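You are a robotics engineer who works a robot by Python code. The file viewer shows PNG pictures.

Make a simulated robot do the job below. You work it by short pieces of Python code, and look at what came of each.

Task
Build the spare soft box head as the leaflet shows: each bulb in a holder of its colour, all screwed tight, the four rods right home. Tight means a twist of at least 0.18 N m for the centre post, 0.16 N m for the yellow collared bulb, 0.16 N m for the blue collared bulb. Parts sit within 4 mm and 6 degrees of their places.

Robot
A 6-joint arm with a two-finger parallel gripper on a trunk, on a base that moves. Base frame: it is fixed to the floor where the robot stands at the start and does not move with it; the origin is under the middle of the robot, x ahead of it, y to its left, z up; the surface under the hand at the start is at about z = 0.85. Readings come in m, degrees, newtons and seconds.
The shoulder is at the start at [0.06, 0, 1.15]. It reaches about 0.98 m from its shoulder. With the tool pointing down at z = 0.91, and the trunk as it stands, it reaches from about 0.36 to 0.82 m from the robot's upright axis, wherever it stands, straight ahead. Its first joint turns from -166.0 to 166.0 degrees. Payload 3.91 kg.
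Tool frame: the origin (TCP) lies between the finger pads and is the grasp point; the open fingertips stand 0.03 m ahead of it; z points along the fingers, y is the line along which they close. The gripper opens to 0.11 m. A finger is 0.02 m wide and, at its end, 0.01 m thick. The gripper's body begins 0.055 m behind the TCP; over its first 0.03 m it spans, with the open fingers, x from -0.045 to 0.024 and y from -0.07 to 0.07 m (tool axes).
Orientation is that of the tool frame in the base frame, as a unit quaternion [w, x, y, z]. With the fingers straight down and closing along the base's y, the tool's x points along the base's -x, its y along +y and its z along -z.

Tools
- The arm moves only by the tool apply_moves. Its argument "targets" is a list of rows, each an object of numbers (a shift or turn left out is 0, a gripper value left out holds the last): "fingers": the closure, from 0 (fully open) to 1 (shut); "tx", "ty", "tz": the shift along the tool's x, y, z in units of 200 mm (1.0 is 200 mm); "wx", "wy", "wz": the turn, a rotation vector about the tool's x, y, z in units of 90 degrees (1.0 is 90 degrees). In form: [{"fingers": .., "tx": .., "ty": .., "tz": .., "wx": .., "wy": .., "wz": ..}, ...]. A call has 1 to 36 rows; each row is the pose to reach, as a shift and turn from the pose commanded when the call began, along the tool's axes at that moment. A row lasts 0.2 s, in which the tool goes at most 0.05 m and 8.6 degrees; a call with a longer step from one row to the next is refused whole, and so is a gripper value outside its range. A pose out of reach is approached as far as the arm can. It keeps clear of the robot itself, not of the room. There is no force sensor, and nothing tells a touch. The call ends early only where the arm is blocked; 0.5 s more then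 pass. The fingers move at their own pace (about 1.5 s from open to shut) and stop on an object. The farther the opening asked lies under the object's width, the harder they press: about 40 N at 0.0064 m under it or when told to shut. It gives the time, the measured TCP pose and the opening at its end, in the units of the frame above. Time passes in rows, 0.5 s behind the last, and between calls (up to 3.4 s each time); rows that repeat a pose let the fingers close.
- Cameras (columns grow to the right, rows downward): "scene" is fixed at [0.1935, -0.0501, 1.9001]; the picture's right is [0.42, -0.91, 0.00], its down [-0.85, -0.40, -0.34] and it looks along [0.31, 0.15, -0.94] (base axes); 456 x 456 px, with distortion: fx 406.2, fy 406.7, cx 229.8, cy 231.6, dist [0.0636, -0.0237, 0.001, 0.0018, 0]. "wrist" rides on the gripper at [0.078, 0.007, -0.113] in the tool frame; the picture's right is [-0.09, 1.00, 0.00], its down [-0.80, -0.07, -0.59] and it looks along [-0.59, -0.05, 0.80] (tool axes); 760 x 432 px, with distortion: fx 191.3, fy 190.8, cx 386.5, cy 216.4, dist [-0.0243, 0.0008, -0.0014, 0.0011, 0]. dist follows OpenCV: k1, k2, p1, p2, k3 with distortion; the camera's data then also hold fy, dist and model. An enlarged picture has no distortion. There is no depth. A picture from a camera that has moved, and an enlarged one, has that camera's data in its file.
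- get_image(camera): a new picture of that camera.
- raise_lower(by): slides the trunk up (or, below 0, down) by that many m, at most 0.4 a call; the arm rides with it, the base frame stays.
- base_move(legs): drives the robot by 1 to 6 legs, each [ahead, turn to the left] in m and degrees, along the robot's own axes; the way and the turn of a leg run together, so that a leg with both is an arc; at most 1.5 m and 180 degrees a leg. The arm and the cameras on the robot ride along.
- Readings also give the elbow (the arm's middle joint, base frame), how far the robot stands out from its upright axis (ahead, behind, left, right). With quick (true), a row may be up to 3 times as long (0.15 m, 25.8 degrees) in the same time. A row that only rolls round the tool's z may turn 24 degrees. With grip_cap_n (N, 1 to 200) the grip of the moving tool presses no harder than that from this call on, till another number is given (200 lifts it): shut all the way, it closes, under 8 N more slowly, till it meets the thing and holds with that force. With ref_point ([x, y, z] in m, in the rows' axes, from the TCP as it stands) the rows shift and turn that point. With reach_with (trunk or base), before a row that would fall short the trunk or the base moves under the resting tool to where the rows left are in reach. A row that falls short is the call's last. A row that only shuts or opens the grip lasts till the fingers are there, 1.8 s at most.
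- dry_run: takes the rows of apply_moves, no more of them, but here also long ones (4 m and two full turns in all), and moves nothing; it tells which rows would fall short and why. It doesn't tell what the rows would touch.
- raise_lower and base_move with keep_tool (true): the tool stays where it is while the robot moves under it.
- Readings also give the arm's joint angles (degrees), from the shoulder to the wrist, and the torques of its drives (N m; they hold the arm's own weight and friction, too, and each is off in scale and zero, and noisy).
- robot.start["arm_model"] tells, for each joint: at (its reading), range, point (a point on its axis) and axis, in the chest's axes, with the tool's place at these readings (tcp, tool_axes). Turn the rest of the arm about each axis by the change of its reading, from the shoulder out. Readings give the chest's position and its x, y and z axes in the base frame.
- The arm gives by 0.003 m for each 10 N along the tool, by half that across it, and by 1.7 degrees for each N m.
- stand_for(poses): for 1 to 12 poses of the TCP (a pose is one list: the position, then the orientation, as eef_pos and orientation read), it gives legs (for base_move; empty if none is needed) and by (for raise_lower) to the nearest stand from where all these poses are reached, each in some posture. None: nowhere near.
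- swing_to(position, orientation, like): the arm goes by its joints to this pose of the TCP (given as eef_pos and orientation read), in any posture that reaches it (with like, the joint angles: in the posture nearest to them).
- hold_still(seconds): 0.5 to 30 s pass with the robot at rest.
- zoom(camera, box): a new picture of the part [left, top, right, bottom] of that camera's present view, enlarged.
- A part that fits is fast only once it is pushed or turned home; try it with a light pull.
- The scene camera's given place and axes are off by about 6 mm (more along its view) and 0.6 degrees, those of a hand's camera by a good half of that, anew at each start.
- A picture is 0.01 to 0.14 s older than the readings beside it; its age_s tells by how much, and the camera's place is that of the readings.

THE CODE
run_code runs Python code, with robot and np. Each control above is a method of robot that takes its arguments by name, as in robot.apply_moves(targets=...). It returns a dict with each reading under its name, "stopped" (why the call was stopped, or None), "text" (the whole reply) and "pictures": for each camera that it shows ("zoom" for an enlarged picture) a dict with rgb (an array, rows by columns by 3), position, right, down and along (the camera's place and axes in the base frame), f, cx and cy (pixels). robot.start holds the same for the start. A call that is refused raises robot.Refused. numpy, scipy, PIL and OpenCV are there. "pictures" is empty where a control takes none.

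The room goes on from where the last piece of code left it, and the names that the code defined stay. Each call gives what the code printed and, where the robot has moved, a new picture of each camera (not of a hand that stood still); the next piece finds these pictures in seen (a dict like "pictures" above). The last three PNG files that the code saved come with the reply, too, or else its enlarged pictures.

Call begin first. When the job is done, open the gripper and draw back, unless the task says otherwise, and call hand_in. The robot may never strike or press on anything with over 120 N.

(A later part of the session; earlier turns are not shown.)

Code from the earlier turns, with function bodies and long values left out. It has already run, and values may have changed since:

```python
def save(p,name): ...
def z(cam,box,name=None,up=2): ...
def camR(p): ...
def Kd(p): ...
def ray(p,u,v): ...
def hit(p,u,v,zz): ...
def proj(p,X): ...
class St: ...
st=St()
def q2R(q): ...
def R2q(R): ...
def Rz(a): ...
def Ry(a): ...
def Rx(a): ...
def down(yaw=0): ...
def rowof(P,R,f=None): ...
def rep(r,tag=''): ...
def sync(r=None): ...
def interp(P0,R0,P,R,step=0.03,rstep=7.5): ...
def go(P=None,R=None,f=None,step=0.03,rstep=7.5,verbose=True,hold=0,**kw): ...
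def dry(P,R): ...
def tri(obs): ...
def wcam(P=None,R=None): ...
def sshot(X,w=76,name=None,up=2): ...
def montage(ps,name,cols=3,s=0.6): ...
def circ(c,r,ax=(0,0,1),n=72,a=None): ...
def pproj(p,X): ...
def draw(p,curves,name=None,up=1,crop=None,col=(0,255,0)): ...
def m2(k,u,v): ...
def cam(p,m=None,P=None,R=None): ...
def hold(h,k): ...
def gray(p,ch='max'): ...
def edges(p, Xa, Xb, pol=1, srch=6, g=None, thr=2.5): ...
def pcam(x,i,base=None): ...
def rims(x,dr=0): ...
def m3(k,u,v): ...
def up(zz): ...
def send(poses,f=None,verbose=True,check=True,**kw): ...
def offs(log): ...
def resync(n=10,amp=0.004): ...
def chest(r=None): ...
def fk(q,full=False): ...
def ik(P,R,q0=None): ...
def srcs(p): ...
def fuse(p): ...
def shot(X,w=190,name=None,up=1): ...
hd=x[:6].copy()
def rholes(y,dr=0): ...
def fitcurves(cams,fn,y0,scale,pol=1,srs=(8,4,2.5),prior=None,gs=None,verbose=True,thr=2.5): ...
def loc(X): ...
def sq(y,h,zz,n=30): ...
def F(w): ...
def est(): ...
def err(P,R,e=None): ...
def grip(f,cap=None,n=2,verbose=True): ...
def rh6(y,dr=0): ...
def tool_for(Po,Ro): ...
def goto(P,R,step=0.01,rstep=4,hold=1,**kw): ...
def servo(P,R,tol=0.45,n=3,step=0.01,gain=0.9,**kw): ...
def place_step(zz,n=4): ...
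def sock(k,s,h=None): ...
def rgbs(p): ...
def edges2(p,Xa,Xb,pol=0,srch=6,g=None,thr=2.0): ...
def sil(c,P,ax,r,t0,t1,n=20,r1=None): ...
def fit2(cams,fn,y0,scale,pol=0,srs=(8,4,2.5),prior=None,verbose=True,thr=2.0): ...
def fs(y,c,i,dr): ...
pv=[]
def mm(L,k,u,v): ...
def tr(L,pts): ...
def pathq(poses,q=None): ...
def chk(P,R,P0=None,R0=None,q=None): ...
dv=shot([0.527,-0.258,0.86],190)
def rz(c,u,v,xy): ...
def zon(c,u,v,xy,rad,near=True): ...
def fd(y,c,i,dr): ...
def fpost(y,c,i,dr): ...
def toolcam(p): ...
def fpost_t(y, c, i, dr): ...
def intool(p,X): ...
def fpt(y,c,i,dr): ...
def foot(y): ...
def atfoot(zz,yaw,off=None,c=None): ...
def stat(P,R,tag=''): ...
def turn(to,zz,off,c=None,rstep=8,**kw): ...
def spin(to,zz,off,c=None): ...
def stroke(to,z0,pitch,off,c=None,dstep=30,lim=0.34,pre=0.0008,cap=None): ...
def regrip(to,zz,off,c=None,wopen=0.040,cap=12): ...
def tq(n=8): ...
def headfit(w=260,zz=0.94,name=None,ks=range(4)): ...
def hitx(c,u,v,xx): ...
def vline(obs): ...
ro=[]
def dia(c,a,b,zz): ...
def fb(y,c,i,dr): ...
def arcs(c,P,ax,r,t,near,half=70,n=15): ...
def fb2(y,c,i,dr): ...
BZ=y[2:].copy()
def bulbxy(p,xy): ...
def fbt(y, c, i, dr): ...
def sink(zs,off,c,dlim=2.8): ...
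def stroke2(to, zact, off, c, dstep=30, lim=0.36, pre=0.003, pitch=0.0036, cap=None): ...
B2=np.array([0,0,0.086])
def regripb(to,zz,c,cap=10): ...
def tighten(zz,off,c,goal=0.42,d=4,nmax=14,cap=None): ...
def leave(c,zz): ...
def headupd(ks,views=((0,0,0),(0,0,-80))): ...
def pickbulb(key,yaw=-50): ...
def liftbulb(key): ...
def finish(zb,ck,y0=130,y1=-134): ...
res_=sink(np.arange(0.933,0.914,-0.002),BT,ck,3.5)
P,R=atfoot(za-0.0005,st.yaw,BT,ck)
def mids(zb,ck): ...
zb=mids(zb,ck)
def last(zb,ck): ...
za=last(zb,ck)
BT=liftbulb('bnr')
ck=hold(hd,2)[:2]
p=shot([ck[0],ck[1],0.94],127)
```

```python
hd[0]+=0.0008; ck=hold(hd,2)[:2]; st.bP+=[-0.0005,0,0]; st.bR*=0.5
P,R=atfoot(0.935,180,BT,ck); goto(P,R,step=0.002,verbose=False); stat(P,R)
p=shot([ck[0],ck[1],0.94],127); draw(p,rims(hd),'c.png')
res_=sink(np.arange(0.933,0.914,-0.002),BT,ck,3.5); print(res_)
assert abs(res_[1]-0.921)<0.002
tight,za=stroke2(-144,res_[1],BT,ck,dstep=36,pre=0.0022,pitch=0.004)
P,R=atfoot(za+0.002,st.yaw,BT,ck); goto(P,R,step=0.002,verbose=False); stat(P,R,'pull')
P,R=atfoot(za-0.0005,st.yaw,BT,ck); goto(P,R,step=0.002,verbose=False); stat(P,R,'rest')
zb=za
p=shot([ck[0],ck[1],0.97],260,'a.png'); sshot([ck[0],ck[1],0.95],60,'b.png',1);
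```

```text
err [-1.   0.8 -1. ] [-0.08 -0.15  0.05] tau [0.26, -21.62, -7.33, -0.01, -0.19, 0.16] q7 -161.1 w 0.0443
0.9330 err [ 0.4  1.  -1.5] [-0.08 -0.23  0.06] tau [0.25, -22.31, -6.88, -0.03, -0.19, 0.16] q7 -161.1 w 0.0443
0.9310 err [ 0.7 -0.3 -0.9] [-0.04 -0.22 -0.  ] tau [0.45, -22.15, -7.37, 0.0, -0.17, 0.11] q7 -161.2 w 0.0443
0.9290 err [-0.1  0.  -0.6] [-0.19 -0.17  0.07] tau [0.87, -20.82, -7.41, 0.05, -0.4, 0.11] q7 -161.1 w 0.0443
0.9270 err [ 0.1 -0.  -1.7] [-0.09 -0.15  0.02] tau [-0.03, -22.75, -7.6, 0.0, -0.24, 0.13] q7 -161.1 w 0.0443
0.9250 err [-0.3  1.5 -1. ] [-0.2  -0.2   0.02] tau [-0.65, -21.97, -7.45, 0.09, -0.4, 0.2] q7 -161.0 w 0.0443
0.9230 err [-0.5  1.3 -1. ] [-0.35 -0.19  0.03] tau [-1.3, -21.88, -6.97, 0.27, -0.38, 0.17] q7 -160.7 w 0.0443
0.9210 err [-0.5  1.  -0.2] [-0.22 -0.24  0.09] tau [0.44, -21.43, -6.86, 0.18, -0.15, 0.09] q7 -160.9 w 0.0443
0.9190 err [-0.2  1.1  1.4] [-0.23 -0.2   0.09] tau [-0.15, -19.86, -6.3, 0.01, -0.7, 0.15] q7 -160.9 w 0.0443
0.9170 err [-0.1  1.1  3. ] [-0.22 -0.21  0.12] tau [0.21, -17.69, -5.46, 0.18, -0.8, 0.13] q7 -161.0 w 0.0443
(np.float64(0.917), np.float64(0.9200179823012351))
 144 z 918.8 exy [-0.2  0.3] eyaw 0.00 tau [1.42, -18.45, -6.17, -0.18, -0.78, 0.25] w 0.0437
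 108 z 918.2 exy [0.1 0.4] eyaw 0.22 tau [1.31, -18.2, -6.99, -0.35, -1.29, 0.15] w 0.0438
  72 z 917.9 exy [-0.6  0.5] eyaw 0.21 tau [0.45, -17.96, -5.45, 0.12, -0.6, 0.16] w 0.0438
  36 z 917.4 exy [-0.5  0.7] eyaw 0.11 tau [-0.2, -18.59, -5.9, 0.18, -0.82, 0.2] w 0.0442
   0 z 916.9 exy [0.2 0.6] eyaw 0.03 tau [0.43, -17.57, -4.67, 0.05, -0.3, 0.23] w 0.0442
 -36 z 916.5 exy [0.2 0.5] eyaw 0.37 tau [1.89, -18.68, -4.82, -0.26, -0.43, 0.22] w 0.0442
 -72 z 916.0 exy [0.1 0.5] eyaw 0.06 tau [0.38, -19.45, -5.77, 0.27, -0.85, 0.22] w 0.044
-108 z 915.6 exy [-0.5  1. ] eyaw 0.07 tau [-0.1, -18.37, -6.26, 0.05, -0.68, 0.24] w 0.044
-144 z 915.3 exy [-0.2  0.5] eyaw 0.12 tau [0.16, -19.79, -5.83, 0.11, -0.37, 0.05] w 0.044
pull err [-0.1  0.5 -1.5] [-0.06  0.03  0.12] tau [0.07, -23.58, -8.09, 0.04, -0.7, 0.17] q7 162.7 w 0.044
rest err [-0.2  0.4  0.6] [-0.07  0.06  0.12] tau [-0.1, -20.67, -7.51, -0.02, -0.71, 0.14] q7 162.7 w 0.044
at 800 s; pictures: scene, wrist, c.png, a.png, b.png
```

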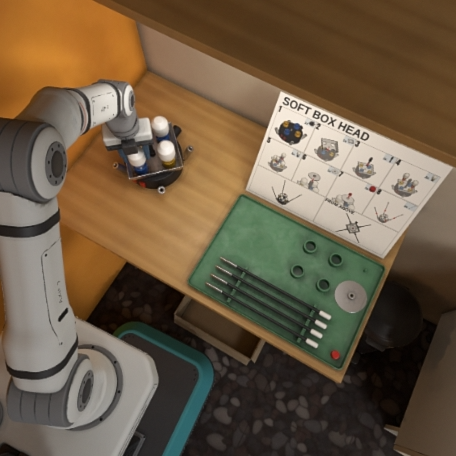

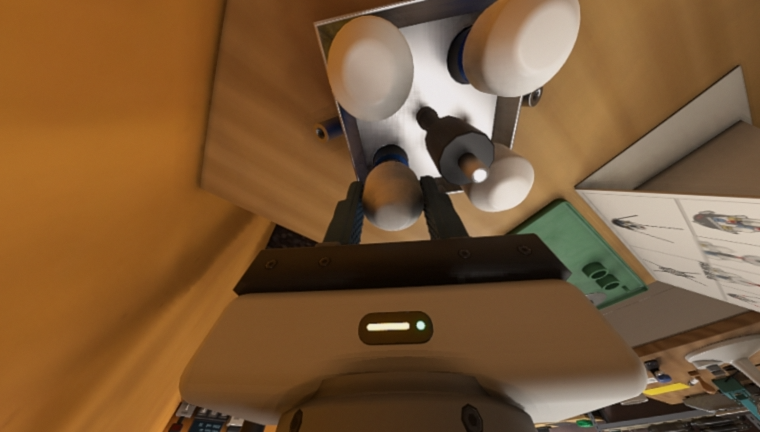

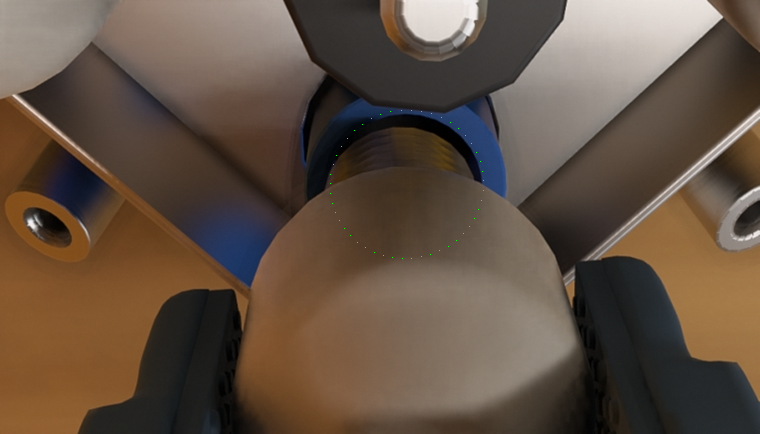

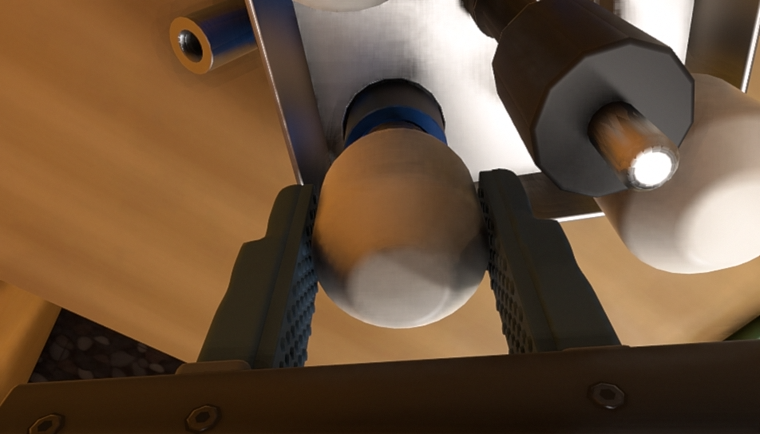

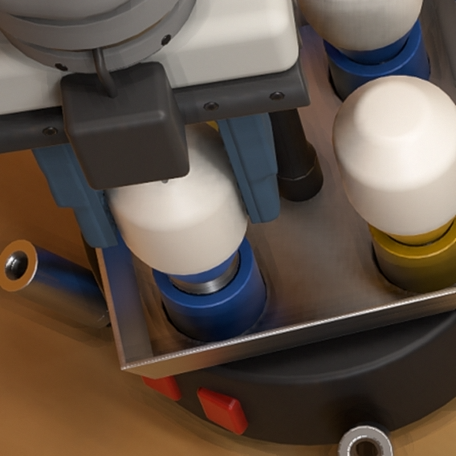

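```python
ck=ck+[-0.0002,0.0004]
zb=mids(0.917,ck)
za=last(zb,ck); print(za,st.yaw)
p=shot([ck[0],ck[1],0.97],260,'a.png'); sshot([ck[0],ck[1],0.95],60,'b.png',1);
```

```text
err [ 0.96  1.41 -0.27] [-0.2   0.02 -0.11]
  err [-0.83 -0.6  -0.03] [-0.13 -0.01 -0.11]
 144 z 916.8 exy [ 0.3 -0.3] eyaw 0.11 tau [0.49, -20.23, -5.87, -0.08, -0.14, 0.21] w 0.0441
 108 z 916.4 exy [-0.1  0.4] eyaw 0.28 tau [0.33, -19.21, -4.84, -0.11, -0.14, 0.1] w 0.0438
  72 z 916.6 exy [-0.4  0.5] eyaw 0.16 tau [0.55, -19.17, -4.1, -0.05, 0.27, 0.16] w 0.0441
  36 z 915.6 exy [-0.6 -0.3] eyaw 0.21 tau [0.8, -20.22, -4.84, -0.08, 0.45, 0.22] w 0.0441
   0 z 914.7 exy [-0.7 -0.1] eyaw 0.22 tau [2.41, -18.37, -3.62, -0.36, 0.16, 0.19] w 0.0441
 -36 z 914.4 exy [-0.1 -0.4] eyaw 0.08 tau [0.78, -19.74, -4.18, -0.09, 0.28, 0.21] w 0.0441
 -72 z 914.0 exy [-0.3 -0.2] eyaw 0.28 tau [0.67, -19.87, -4.96, 0.03, 0.51, 0.23] w 0.0439
-108 z 913.7 exy [-0.2  0.3] eyaw 0.01 tau [0.64, -19.14, -3.93, -0.11, 0.28, 0.17] w 0.0439
-144 z 912.8 exy [-0.5  0.3] eyaw 0.21 tau [0.26, -18.59, -5.39, 0.02, -0.03, 0.16] w 0.0439
bulb bottom 0.9134 0.9129992703253019
  err [-0.59  1.2  -0.56] [-0.01 -0.04  0.29]
  err [-1.27 -0.75  0.44] [-0.03 -0.06 -0.22]
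 144 z 914.4 exy [-1.4  0.2] eyaw 0.19 tau [2.35, -20.27, -5.13, -0.39, 0.38, 0.24] w 0.0437
 108 z 913.4 exy [-0.9  0. ] eyaw 0.37 tau [2.26, -20.96, -4.82, -0.28, 0.16, 0.16] w 0.0437
  72 z 912.9 exy [-1.   0.4] eyaw 0.41 tau [0.68, -19.82, -5.19, -0.06, 0.37, 0.12] w 0.0437
  36 z 912.7 exy [-0.5 -0.3] eyaw 0.24 tau [0.46, -19.92, -4.1, -0.23, 0.72, 0.17] w 0.0437
   0 z 911.2 exy [-0.8 -0.3] eyaw 0.09 tau [0.74, -19.25, -3.71, -0.01, 0.63, 0.19] w 0.0442
 -36 z 911.5 exy [-0.6  0.4] eyaw 0.07 tau [0.63, -18.78, -4.63, -0.09, 0.4, 0.18] w 0.0441
 -72 z 910.5 exy [-0.6  0.4] eyaw 0.08 tau [1.84, -20.14, -4.84, -0.46, 0.33, 0.19] w 0.0441
-108 z 909.9 exy [-0.6  0.4] eyaw 0.15 tau [0.6, -19.74, -4.92, 0.0, 0.39, 0.2] w 0.0441
-144 z 909.7 exy [-0.3  0.3] eyaw 0.38 tau [0.61, -19.06, -4.23, -0.14, 0.28, 0.14] w 0.0441
bulb bottom 0.9097999999999999 0.9097031442941275
  err [-0.66  0.32 -0.34] [-0.07  0.1   0.04]
  err [-0.86 -0.97 -0.22] [-0.04  0.06  0.  ]
 105 z 910.0 exy [-0.3 -1.1] eyaw 0.31 tau [-1.15, -20.47, -4.66, 0.28, 0.27, 0.1] w 0.0442
  80 z 910.1 exy [-0.8 -1.3] eyaw 0.38 tau [0.38, -19.99, -5.82, 0.14, 0.01, 0.26] w 0.044
  55 z 909.5 exy [-1.3 -0.9] eyaw 0.02 tau [0.62, -20.96, -5.06, 0.0, 0.44, 0.12] w 0.044
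  45 z 909.6 exy [-1.4 -0.9] eyaw 0.18 tau [0.55, -19.99, -4.27, -0.01, 0.42, 0.11] w 0.044
  35 z 909.3 exy [-1.1 -1.5] eyaw 0.28 tau [0.34, -21.38, -6.04, 0.07, -0.2, 0.18] w 0.044
  25 z 908.6 exy [-1.6 -0.6] eyaw 0.52 tau [0.77, -22.12, -6.8, 0.2, -0.48, 0.34] w 0.0438
21 [-1.1 -0.9  0.8] eyaw 0.79 [2.02, -22.05, -7.66, -0.15, -0.6, 0.44] 0.0436
17 [-0.9 -0.9  0.5] eyaw 0.82 [2.18, -20.44, -6.13, -0.14, -0.35, 0.4] 0.0439
True
0.9088428690419359 17
at 866 s; pictures: scene, wrist, a.png, b.png
```

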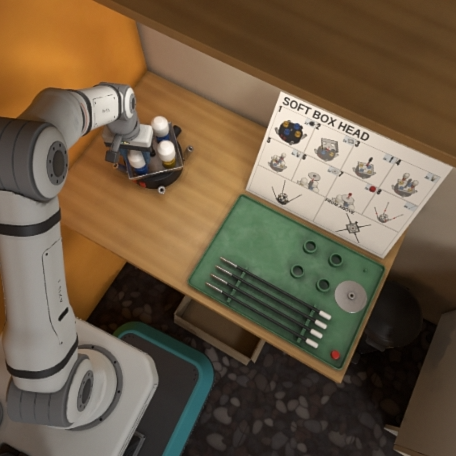

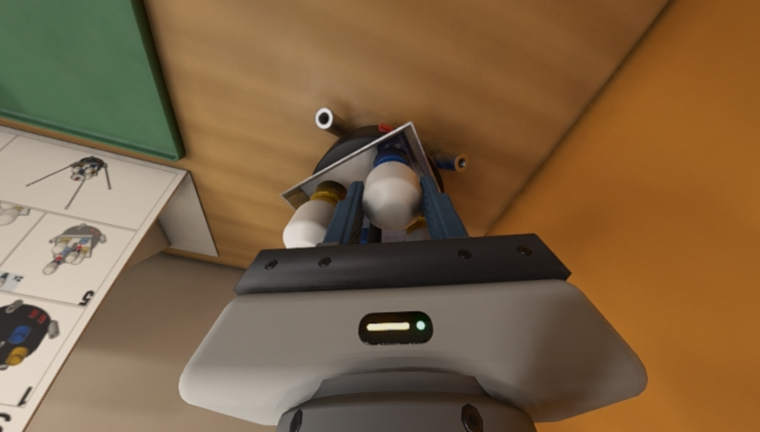

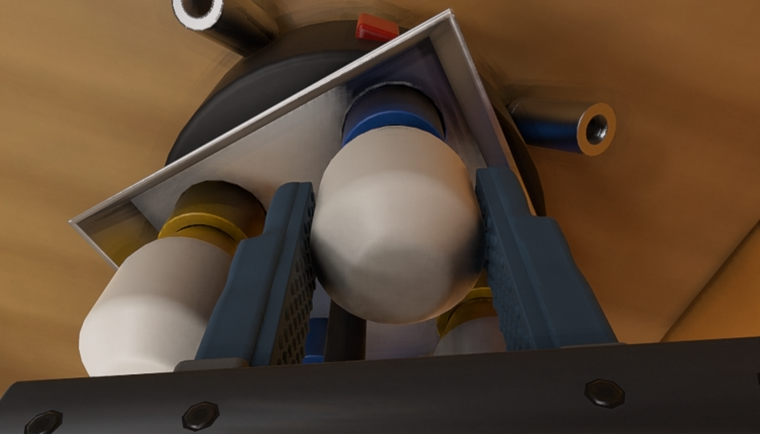

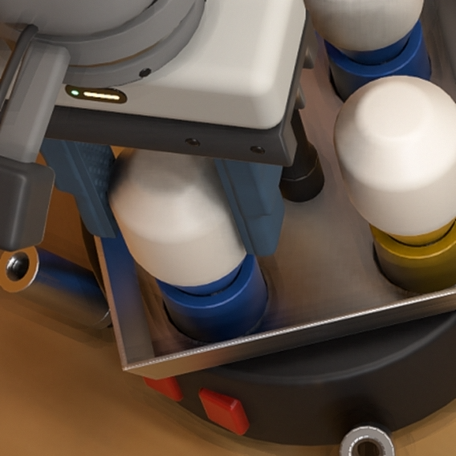

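```python
tighten(za-0.0008,B2,ck,d=4,nmax=2,goal=1)
leave(ck,0.909)
tv=[]
for yaw in (0,-90,0,90,170):
    go([hd[0],hd[1],1.10],down(yaw),rstep=8,hold=2,verbose=False); tv.append(shot([hd[0],hd[1],1.02],190))
def fknob(y,c,i,dr):
    P=np.array([y[0],y[1],0]); return sil(c,P,up(1),0.0127+dr,0.992,1.020)
yk=fit2(tv,fknob,hd[:2],[.001]*2,pol=1,srs=(10,5,3))
montage([draw(c,fknob(yk,c,0,0)+[circ([*yk,1.0406],0.0032,n=20),circ([*yk,1.0245],0.0127,n=40)]) for c in (tv[0],tv[1],tv[3],tv[4])],'a.png',2,1)
```

```text
13 [-0.7  0.3  0.1] eyaw 0.89 [1.95, -21.12, -6.92, -0.05, -0.51, 0.37] 0.0444
9 [-0.1  0.1 -0.2] eyaw 0.78 [2.01, -20.5, -6.53, -0.05, -0.36, 0.38] 0.0442
fit [0.648  0.3878] rms 0.42 n 200
at 882 s; pictures: scene, wrist, a.png
```

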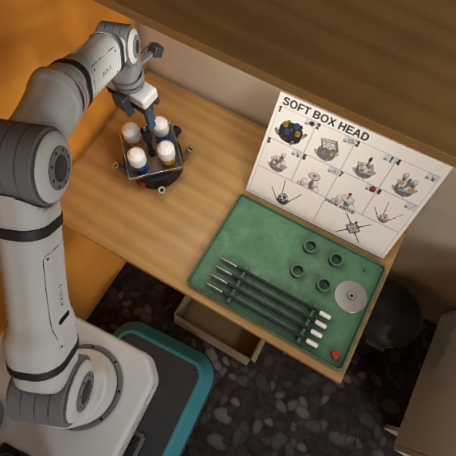

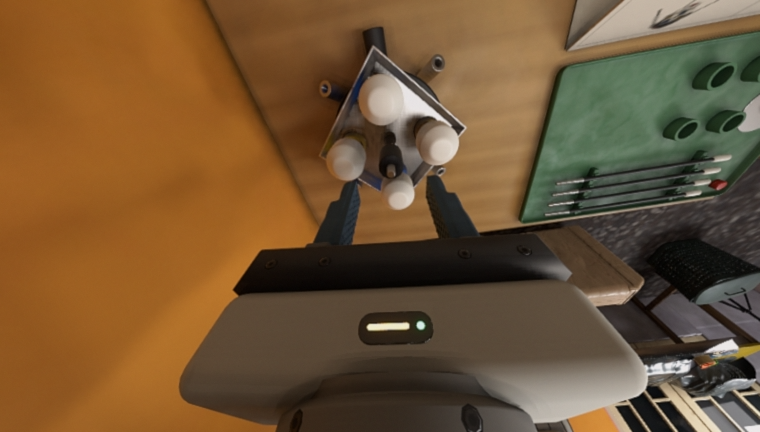

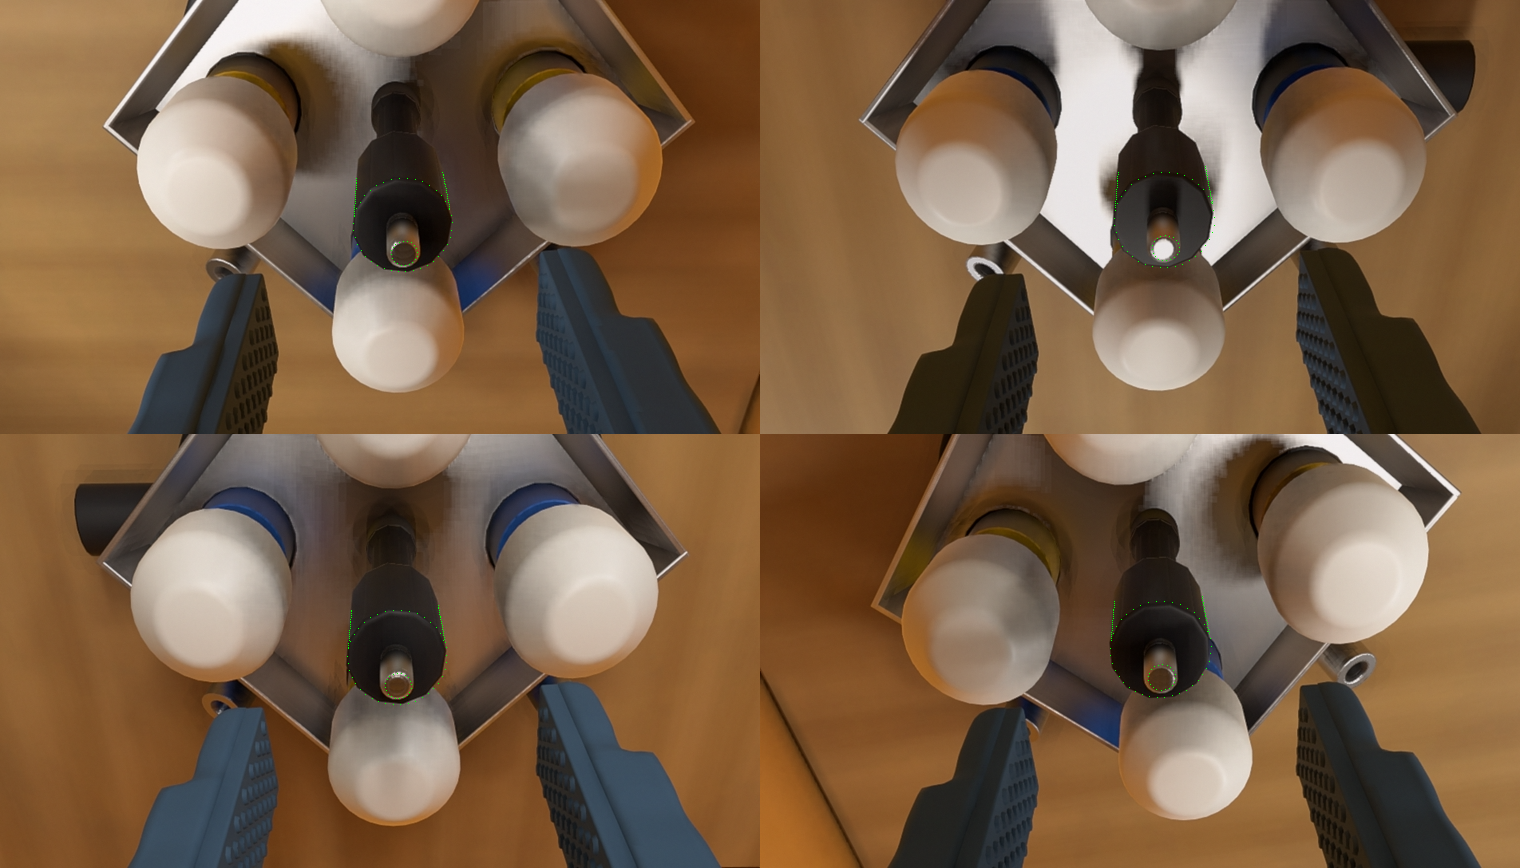

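```python
hd[:2]=yk
go([0.58,0.15,1.10],down(60),verbose=False,f=F(0.03))
DC=np.array([0.5268,-0.2577])
go([DC[0],DC[1],1.02],down(0),verbose=False)
servo([DC[0],DC[1],0.93],down(0),n=1,step=0.012)
p=shot([DC[0],DC[1],0.86],190)
def fdisc(y,c,i,dr): return [circ([y[0],y[1],y[2]],y[3]+dr,n=72),circ([y[0],y[1],y[4]],y[5]+dr,n=36),circ([y[0],y[1],y[4]],y[6]+dr,n=24)]
ydd=fit2([p,pv[0],pv[1],pv[2],dv],fdisc,[*DC,0.8553,0.0416,0.8638,0.0087,0.0045],[.001]*7,srs=(5,3))
y1=fit2([p],lambda y,c,i,dr:fdisc(np.r_[y,ydd[2:]],c,i,dr),ydd[:2],[.001]*2,srs=(5,3))
draw(p,fdisc(ydd,p,0,0),'a.png'); DC=(y1+ydd[:2])/2
servo([DC[0],DC[1],0.889],down(0),n=2,step=0.008)
p=shot([DC[0],DC[1],0.86],127,'b.png')
```

```text
err [ 1.31 -1.03  1.13] [-0.05 -0.24  0.45]
  err [-1.69  0.3  -0.12] [-0.27  0.22 -0.33]
fit [ 0.5268 -0.258   0.8551  0.0416  0.8643  0.0087  0.0043] rms 0.41 n 589
fit [ 0.5265 -0.2585] rms 0.37 n 123
  err [-1.81  0.56 -0.76] [-0.2   0.25 -0.3 ]
  err [ 0.87 -0.23  0.41] [-0.09 -0.21  0.19]
  err [-0.55 -0.3   0.27] [ 0.41  0.02 -0.27]
at 894 s; pictures: scene, wrist, a.png, b.png
```

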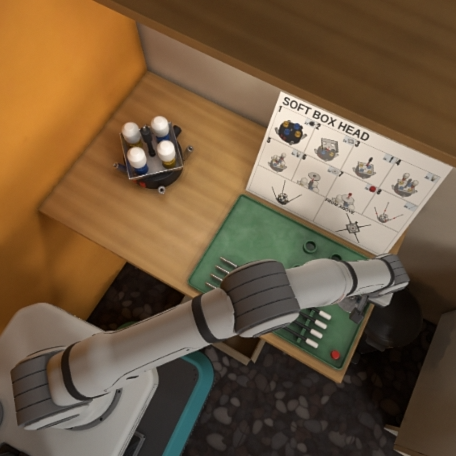

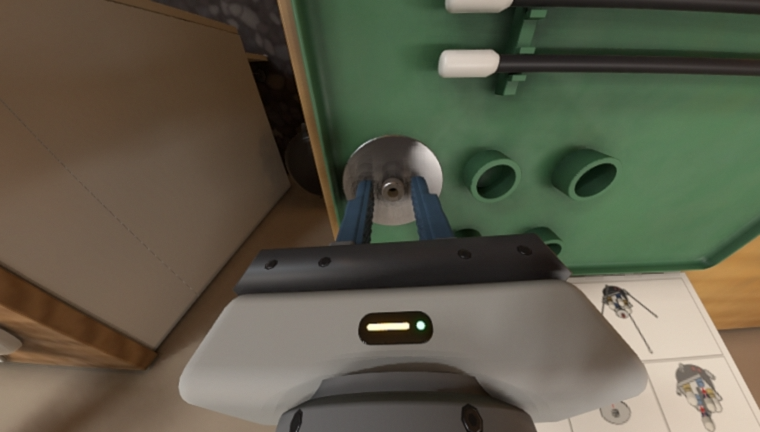

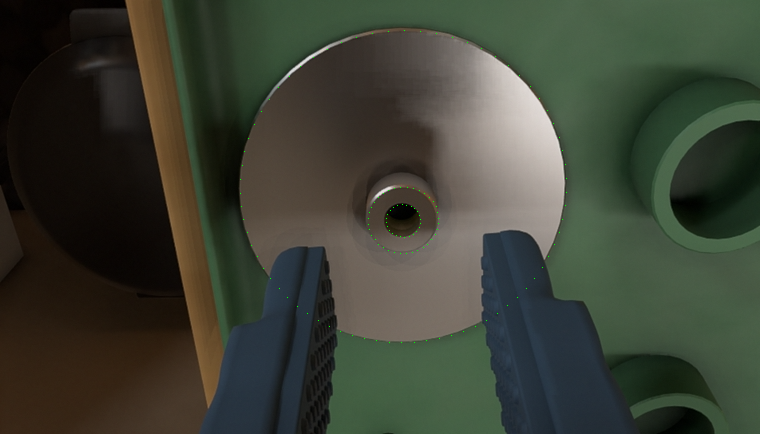

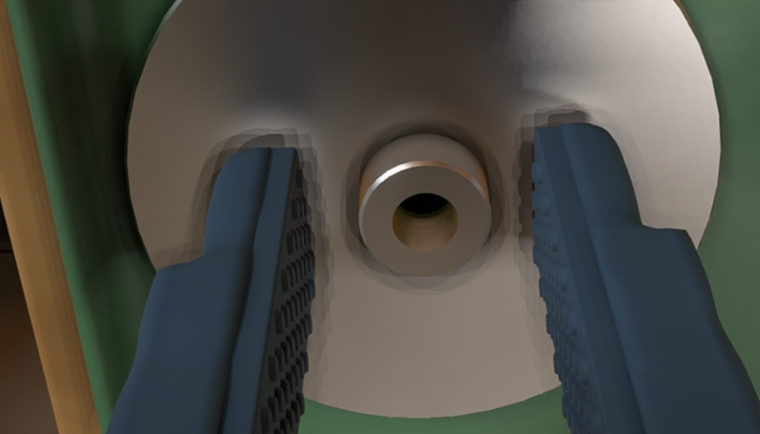

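```python
servo.__defaults__=(0.45,3,0.01,0.55)
st.bP*=0.6; st.bR*=0.2
goto([DC[0],DC[1],0.8866],down(0),step=0.002,verbose=False); stat([DC[0],DC[1],0.8866],down(0))
grip(F(0.022),cap=20,n=1,verbose=False); grip(1.0,cap=20,n=3)
go(st.P+[0,0,0.02],step=0.005,hold=1,verbose=False)
go(st.P+[0,0,0.06],step=0.015,hold=1)
p2=shot(st.P+st.R[:,2]*0.028,160)
def fdt(y,c,i,dr):
    ax=np.array([np.radians(y[3]),np.radians(y[4]),1.]); ax/=np.linalg.norm(ax); P=np.array(y[:3])
    return [arcs(c,P,ax,ydd[3]+dr,0.0092,True,95,30),arcs(c,P,ax,ydd[3]+dr,0.0092,False,15,5),circ(P,ydd[6]+dr,ax,n=24),arcs(c,P,ax,ydd[5]+dr,0,True,50,8),arcs(c,P,ax,ydd[5]+dr,0,False,50,8)]
ydt=fit2([toolcam(p2)],fdt,[0,0,0.0223,0,0],[.001]*3+[.5,.5],srs=(8,4,2.5),prior=[.003,.003,.002,2,2])
draw(toolcam(p2),fdt(ydt,toolcam(p2),0,0),'a.png');
```

```text
err [-0.1 -0.1 -0.1] [-0.15 -0.25  0.2 ] tau [0.52, -27.46, -6.75, 0.08, -0.17, 0.11] q7 -46.0 w 0.0302
 t=897.3 P [ 0.5271 -0.2581  0.8872] dP mm [ 0.7 -0.2  1. ] dR [-0.18 -0.38  0.29] w 0.0171 
   q [45.1, 59.8, 0.0, 73.6, 0.2, 46.4, -46.0] tau [0.05, -27.13, 0.09, -6.47, 0.0, -0.14, 0.15] 
 t=899.8 P [ 0.5264 -0.2587  0.9675] dP mm [-0.  -0.8  1.3] dR [-0.18 -0.26  0.29] w 0.0171 
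   q [45.1, 52.5, 0.0, 74.3, 0.1, 53.1, -46.0] tau [0.48, -27.34, 0.39, -7.27, -0.03, -0.15, 0.11] 
fit [ 0.0008 -0.0004  0.0222 -0.0462  0.1742] rms 0.37 n 67
at 900 s; pictures: scene, wrist, a.png
```

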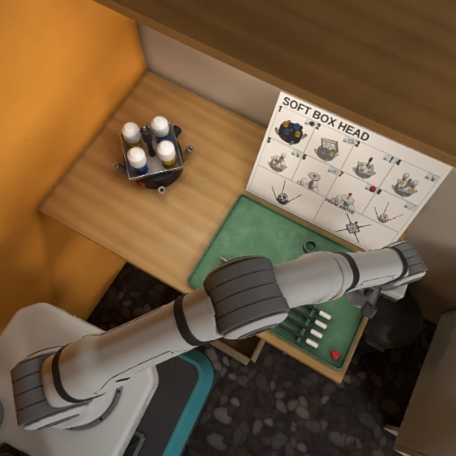

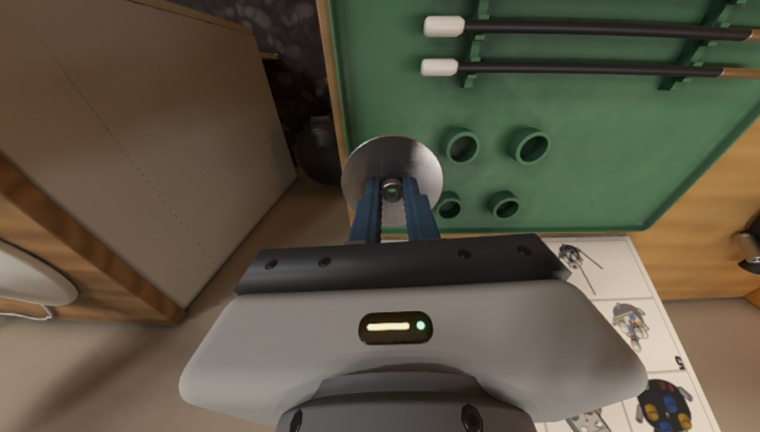

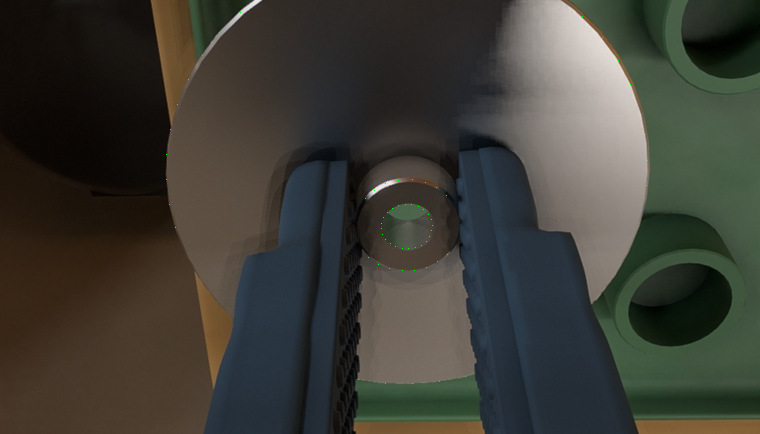

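```python
DT=np.array([0.0008,-0.0004,0.0335])
go([0.55,-0.1,1.10],down(0),verbose=False,step=0.025)
go([0.62,0.34,1.105],down(0),verbose=False,step=0.025)
st.bP[:]=0; st.bR[:]=0; st.yaw=0
go([hd[0],hd[1],1.095],down(0),step=0.01,hold=2,verbose=False)
servo(*atfoot(1.044,0,DT),n=3,step=0.004)
p=shot([hd[0],hd[1],1.0],260); 
def fbulbs(y,c,i,dr,ks=(1,2,3)):
    o=[]
    for k in ks:
        xy=hold(np.r_[y[:2],hd[2:]],k)[:2]; o+=fb2(np.r_[xy,BZ[0],BZ[1]+y[2],BZ[2]+y[2]],c,i,dr)[2:]
    return o
draw(p,fbulbs([hd[0],hd[1],0.0555],p,0,0)+[sq([hd[0],hd[1],0,hd[3]+45],0.0728,0.9338)],'a.png'); sshot([hd[0],hd[1],1.03],60,'b.png',1);
```

```text
err [-2.24 -0.49 -0.63] [-0.15 -0.23  0.19]
  err [-1.28  1.21  0.06] [-0.11 -0.26  0.24]
  err [-0.9  -0.34 -0.89] [-0.11 -0.21  0.23]
  err [ 1.03 -0.47  0.25] [ 0.17  0.51 -0.31]
code37:16: RuntimeWarning: invalid value encountered in sqrt
  t=np.linspace(t0,t1,n); rr=np.linspace(r,r if r1 is None else r1,n); ca=rr/D; sa=np.sqrt(1-ca**2)
at 911 s; pictures: scene, wrist, a.png, b.png
```

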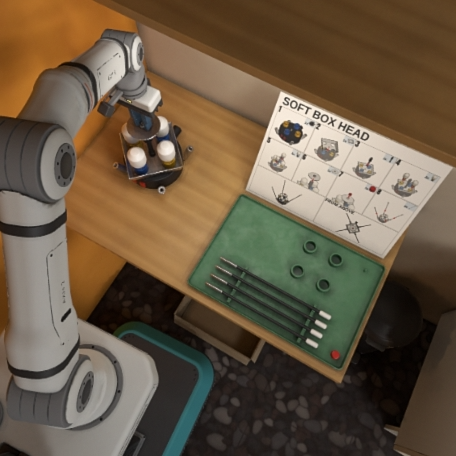

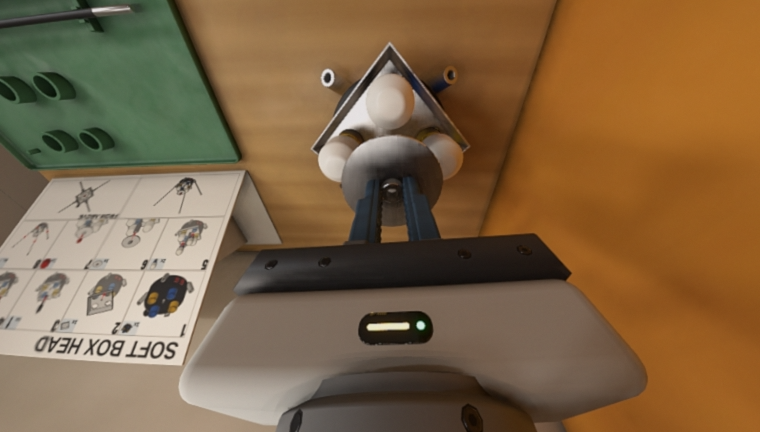

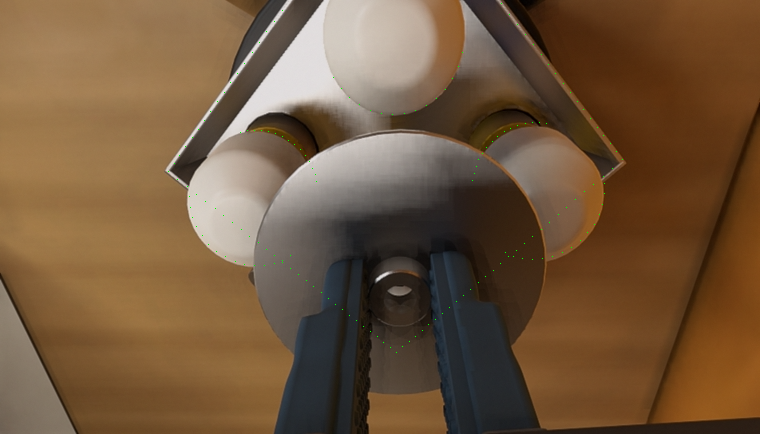

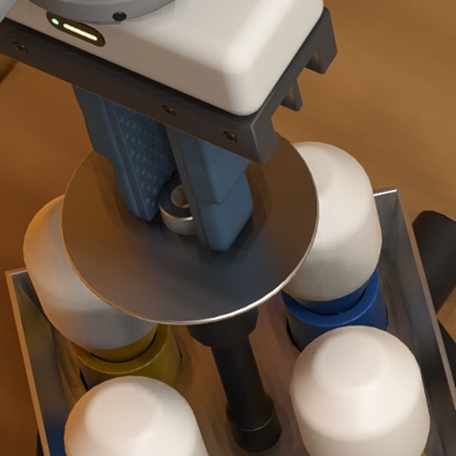

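```python
st.bR*=0.5; st.bP+=[0.0006,-0.0002,0]
ims=[]
for zz in [1.042,1.040,1.038,1.036]:
    P,R=atfoot(zz,0,DT); goto(P,R,step=0.002,verbose=False); e,w,t=stat(P,R,'%.4f'%zz)
    q=shot(st.P+st.R[:,2]*0.024,127); ims.append(np.clip(np.array(q['rgb'])[80:350,260:540].astype(float)*1.8,0,255))
    if t[1]+t[3]>-28.5: break
montage(ims,'a.png',4,1.3)
```

```text
1.0420 err [ 0.1 -0.8  1.7] [ 0.    0.26 -0.03] tau [0.06, -23.08, -8.0, 0.09, -0.04, 0.18] q7 16.6 w 0.0171
1.0400 err [ 0.  -0.5  1.2] [ 0.01  0.31 -0.07] tau [0.06, -23.69, -7.57, 0.01, -0.14, 0.19] q7 16.6 w 0.0171
1.0380 err [ 0.3 -0.9  0.9] [ 0.07  0.33 -0.05] tau [0.14, -23.64, -7.92, -0.02, -0.15, 0.2] q7 16.6 w 0.0171
1.0360 err [ 0.1 -0.5  0.6] [ 0.09  0.27 -0.07] tau [0.22, -23.46, -8.16, 0.04, -0.05, 0.15] q7 16.6 w 0.0171
at 914 s; pictures: scene, wrist, a.png
```

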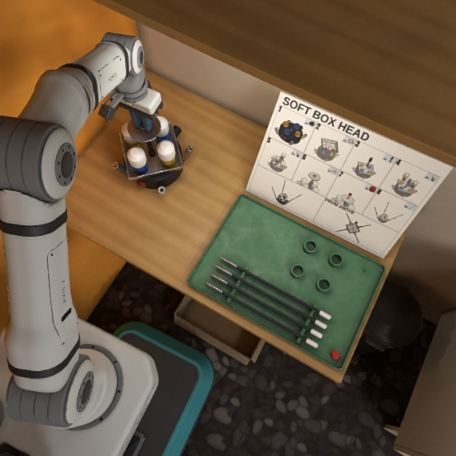

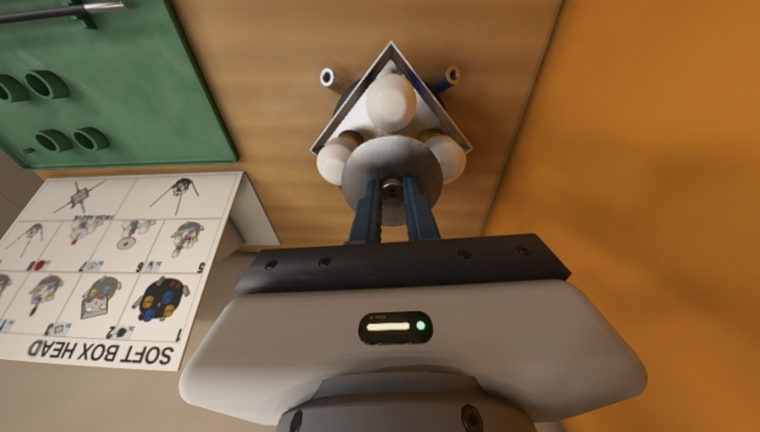

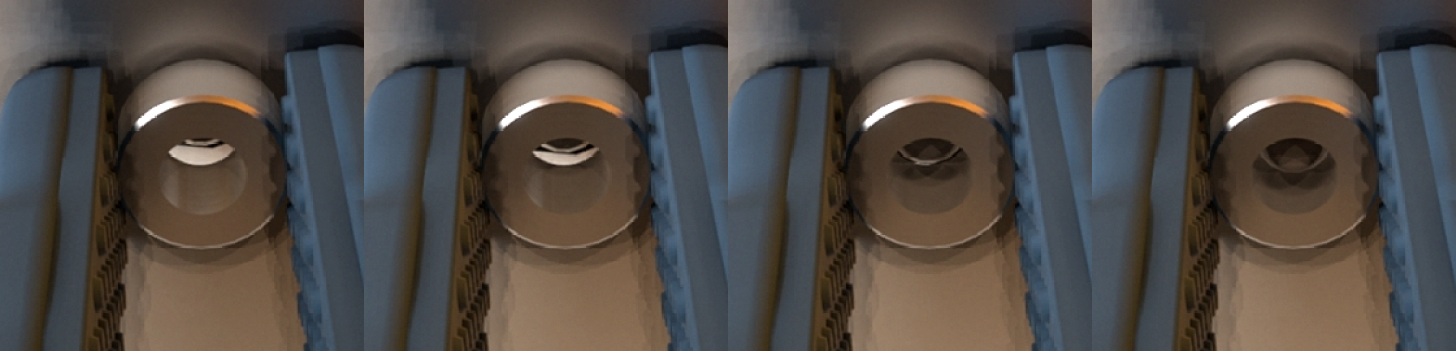

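```python
ims=[]
st.bP+=[0,-0.0003,0]
for zz in [1.033,1.030,1.027,1.025,1.0235,1.022,1.0205]:
    P,R=atfoot(zz,0,DT); goto(P,R,step=0.002,verbose=False); e,w,t=stat(P,R,'%.4f'%zz)
    q=shot(st.P+st.R[:,2]*0.024,127); ims.append(np.clip(np.array(q['rgb'])[80:350,260:540].astype(float)*1.8,0,255))
    if t[1]+t[3]>-27.5: break
montage(ims,'a.png',4,1.3)
```

```text
1.0330 err [-0.2 -0.2  0.9] [ 0.07  0.32 -0.08] tau [0.04, -23.16, -7.87, 0.01, -0.35, 0.17] q7 16.6 w 0.0171
1.0300 err [-0.5  0.2 -0.1] [ 0.01  0.32 -0.06] tau [-0.01, -23.36, -7.89, -0.02, -0.22, 0.17] q7 16.6 w 0.0171
1.0270 err [-0.2  0.2 -0.3] [ 0.02  0.31 -0.06] tau [0.23, -23.43, -7.52, 0.03, -0.29, 0.18] q7 16.6 w 0.0171
1.0250 err [-0.1 -0.   0.5] [ 0.01  0.25 -0.05] tau [0.05, -22.37, -6.93, -0.07, -0.27, 0.17] q7 16.6 w 0.0171
1.0235 err [0. 0. 2.] [ 0.01  0.21 -0.09] tau [0.28, -22.1, -6.74, -0.01, -0.16, 0.18] q7 16.7 w 0.0171
1.0220 err [-0.   0.   3.5] [ 0.01  0.19 -0.09] tau [0.27, -19.09, -5.92, 0.06, -0.13, 0.14] q7 16.7 w 0.0171
at 918 s; pictures: scene, wrist, a.png
```

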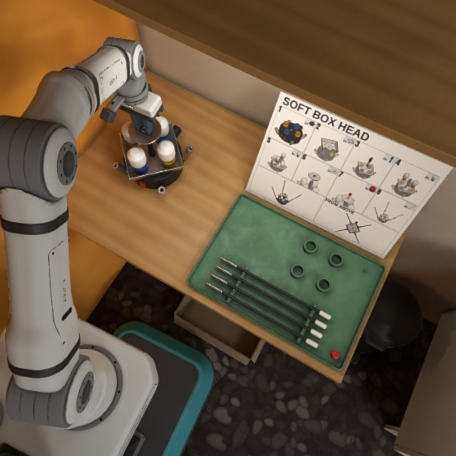

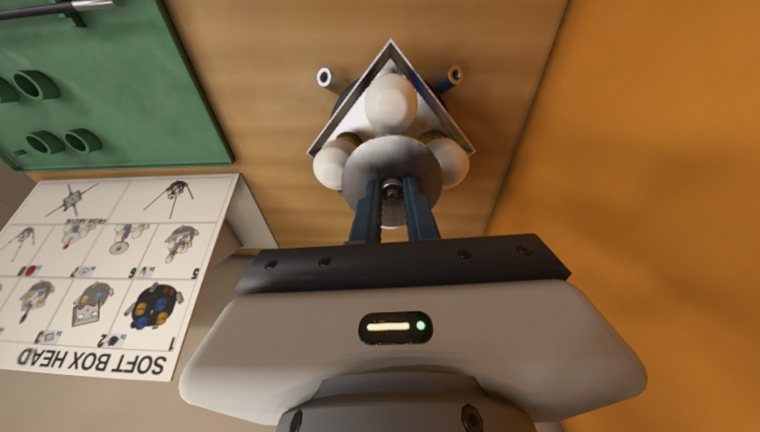

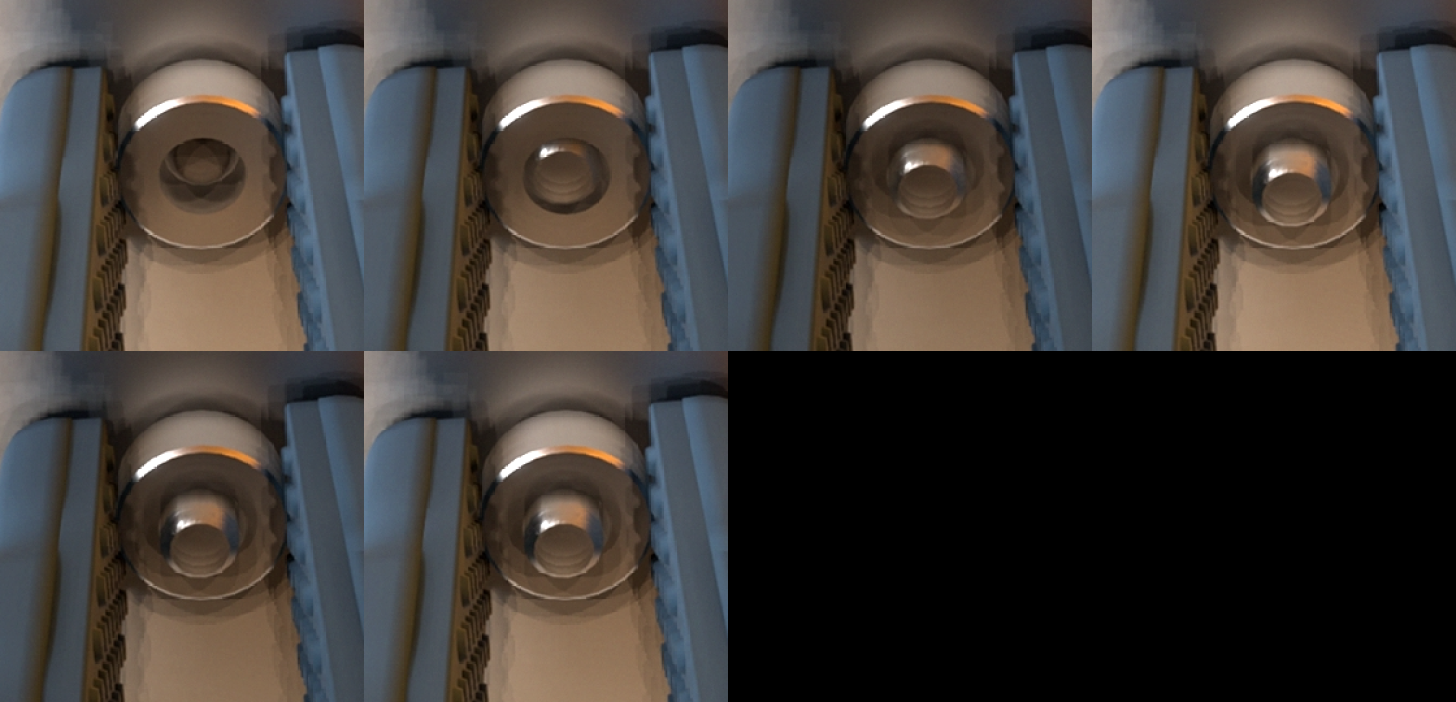

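```python
P,R=atfoot(1.0252,0,DT); goto(P,R,step=0.002,verbose=False)
grip(F(0.032),n=3,verbose=False)
go(st.P+[0,0,0.04],step=0.008,hold=2)
tv=[shot([hd[0],hd[1],1.03],190)]
go(R=down(-90),rstep=8,hold=2,verbose=False); tv.append(shot([hd[0],hd[1],1.03],190))
y1=fit2(tv,lambda y,c,i,dr:fdisc([y[0],y[1],y[2],ydd[3],y[2]+0.0092,ydd[5],ydd[6]],c,i,dr)[:2],[hd[0],hd[1],1.0272],[.001]*3,srs=(5,3))
montage([draw(c,fdisc([y1[0],y1[1],y1[2],ydd[3],y1[2]+0.0092,ydd[5],ydd[6]],c,0,0)[:2]+[circ([hd[0],hd[1],1.0406],0.003,n=16)]) for c in tv],'c.png',2,1)
go([0.55,0.15,1.10],down(0),verbose=False,f=F(0.034))
CP=np.array([0.3708,-0.269])
go([CP[0]+0.02,CP[1],1.0],down(0),verbose=False)
st.bP[:]=0; st.bR[:]=0
servo([CP[0],CP[1],0.92],down(0),n=1,step=0.012)
p=shot([CP[0],CP[1],0.86],127,'a.png'); rep(st.last)
```

```text
t=920.9 P [0.6484 0.3884 1.0984] dP mm [-2.2 -0.1 -1.1] dR [-0.1   0.15  0.07] w 0.032 
   q [-17.4, 36.4, 0.0, 82.6, 0.1, 61.3, 16.7] tau [0.11, -22.93, 0.35, -8.01, 0.0, -0.05, 0.15] 
fit [0.6484 0.3882 1.0269] rms 0.40 n 198
  err [-0.08 -0.56 -1.43] [ 0.02 -0.29  0.03]
  err [ 0.61  0.05 -0.96] [-0.16  0.18  0.03]
 t=933.0 P [ 0.372  -0.2695  0.9197] dP mm [ 1.2 -0.8 -1.1] dR [-0.1   0.07  0.02] w 0.0344 
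   q [56.9, 46.7, 0.0, 96.1, -0.4, 37.2, -57.3] tau [0.09, -24.1, 0.45, -6.18, -0.09, -0.03, 0.17]
at 933 s; pictures: scene, wrist, c.png, a.png
```

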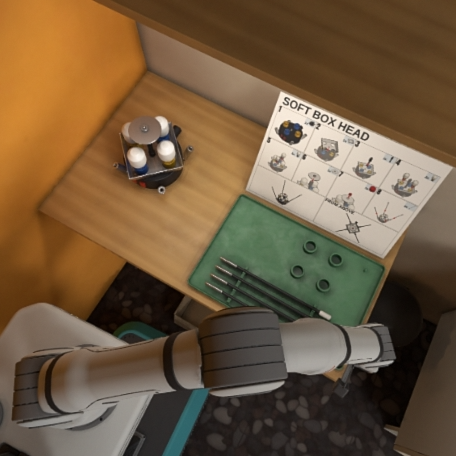

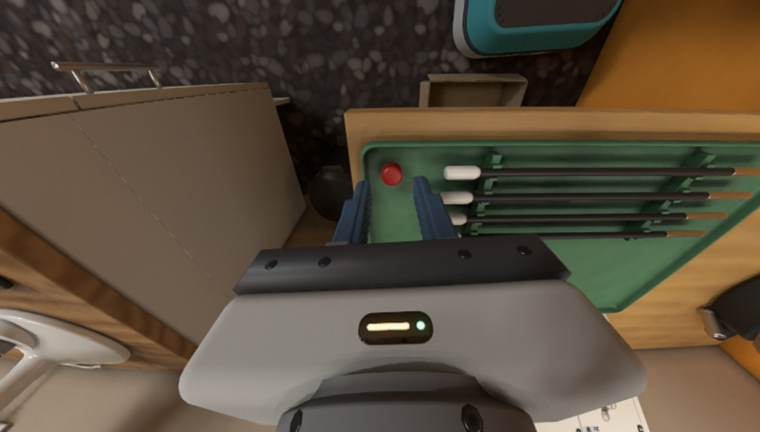

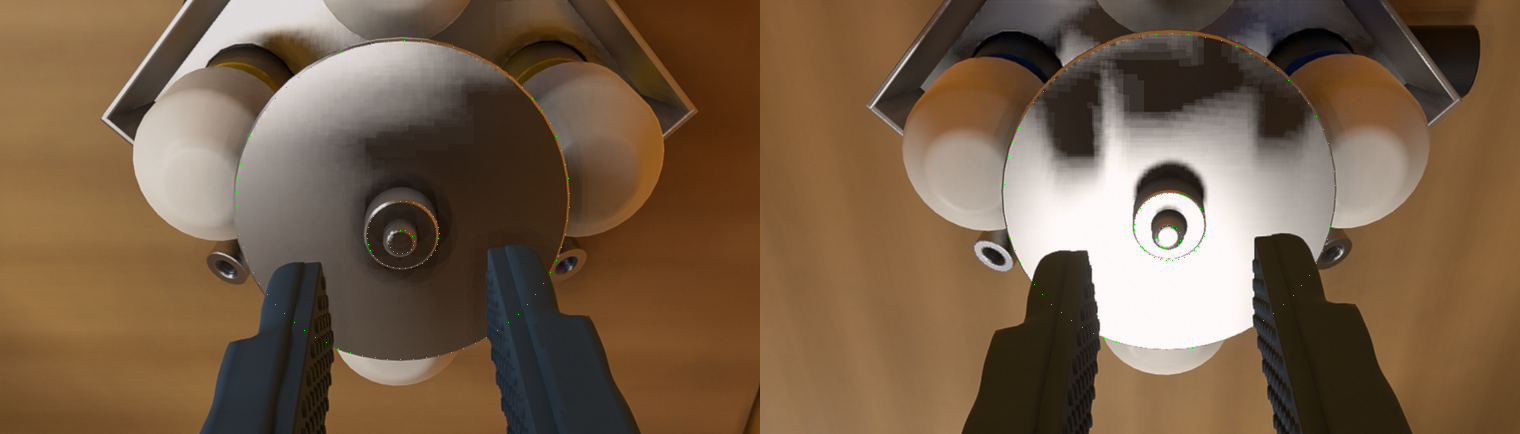

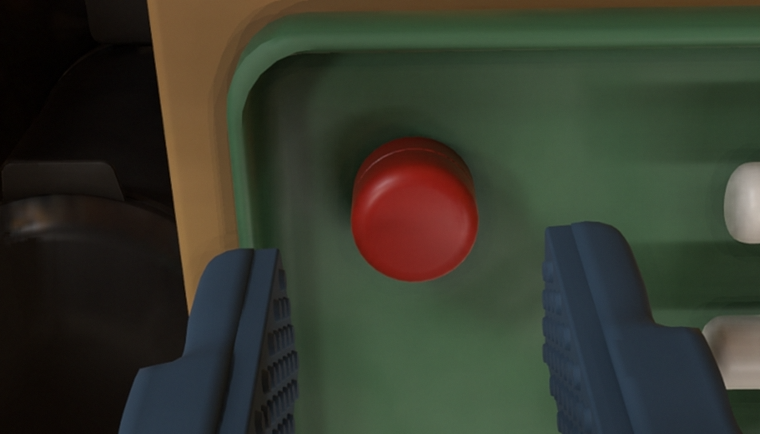

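```python
servo([CP[0],CP[1],0.92],down(-94),n=1,step=0.012,rstep=8)
pq=shot([CP[0],CP[1],0.86],127)
def fcap(y,c,i,dr):
    P=np.array([y[0],y[1],0]); return [arcs(c,P,up(1),y[2]+dr,y[3],True,80),arcs(c,P,up(1),y[2]+dr,y[4],False,80)]
RED=np.array([-0.7,0.7,0.])
yc=fit2([p,pq,ro[2],ro[3]],fcap,[*CP,0.010,0.853,0.862],[.001]*5,pol=RED,srs=(10,5,3))
montage([draw(c,fcap(yc,c,0,0)) for c in (p,pq)],'a.png',2,1)
CP=yc[:2]
grip(F(0.030),n=2,verbose=False)
servo([CP[0],CP[1],0.892],down(-94),n=2,step=0.008)
goto([CP[0],CP[1],0.8848],down(-94),step=0.003,verbose=False); stat([CP[0],CP[1],0.8848],down(-94))
p=shot([CP[0],CP[1],0.86],127,'b.png')
```

```text
err [ 0.68 -1.36  0.71] [-0.22  0.32  0.08]
  err [-0.64 -0.61  0.19] [ 0.01 -0.14  0.1 ]
fit [ 0.3708 -0.2692  0.0098  0.8535  0.865 ] rms 0.30 n 120
  err [0.84 0.13 0.61] [-0.02 -0.15  0.06]
  err [ 0.35 -0.36  0.31] [-0.04 -0.19  0.06]
  err [-0.06  1.16  0.19] [-0.03 -0.13  0.06]
 err [-0.9  0.1  0.4] [ 0.02 -0.15  0.06] tau [1.5, -23.53, -4.59, -0.14, 0.02, 0.1] q7 35.9 w 0.0298
at 940 s; pictures: scene, wrist, a.png, b.png
```

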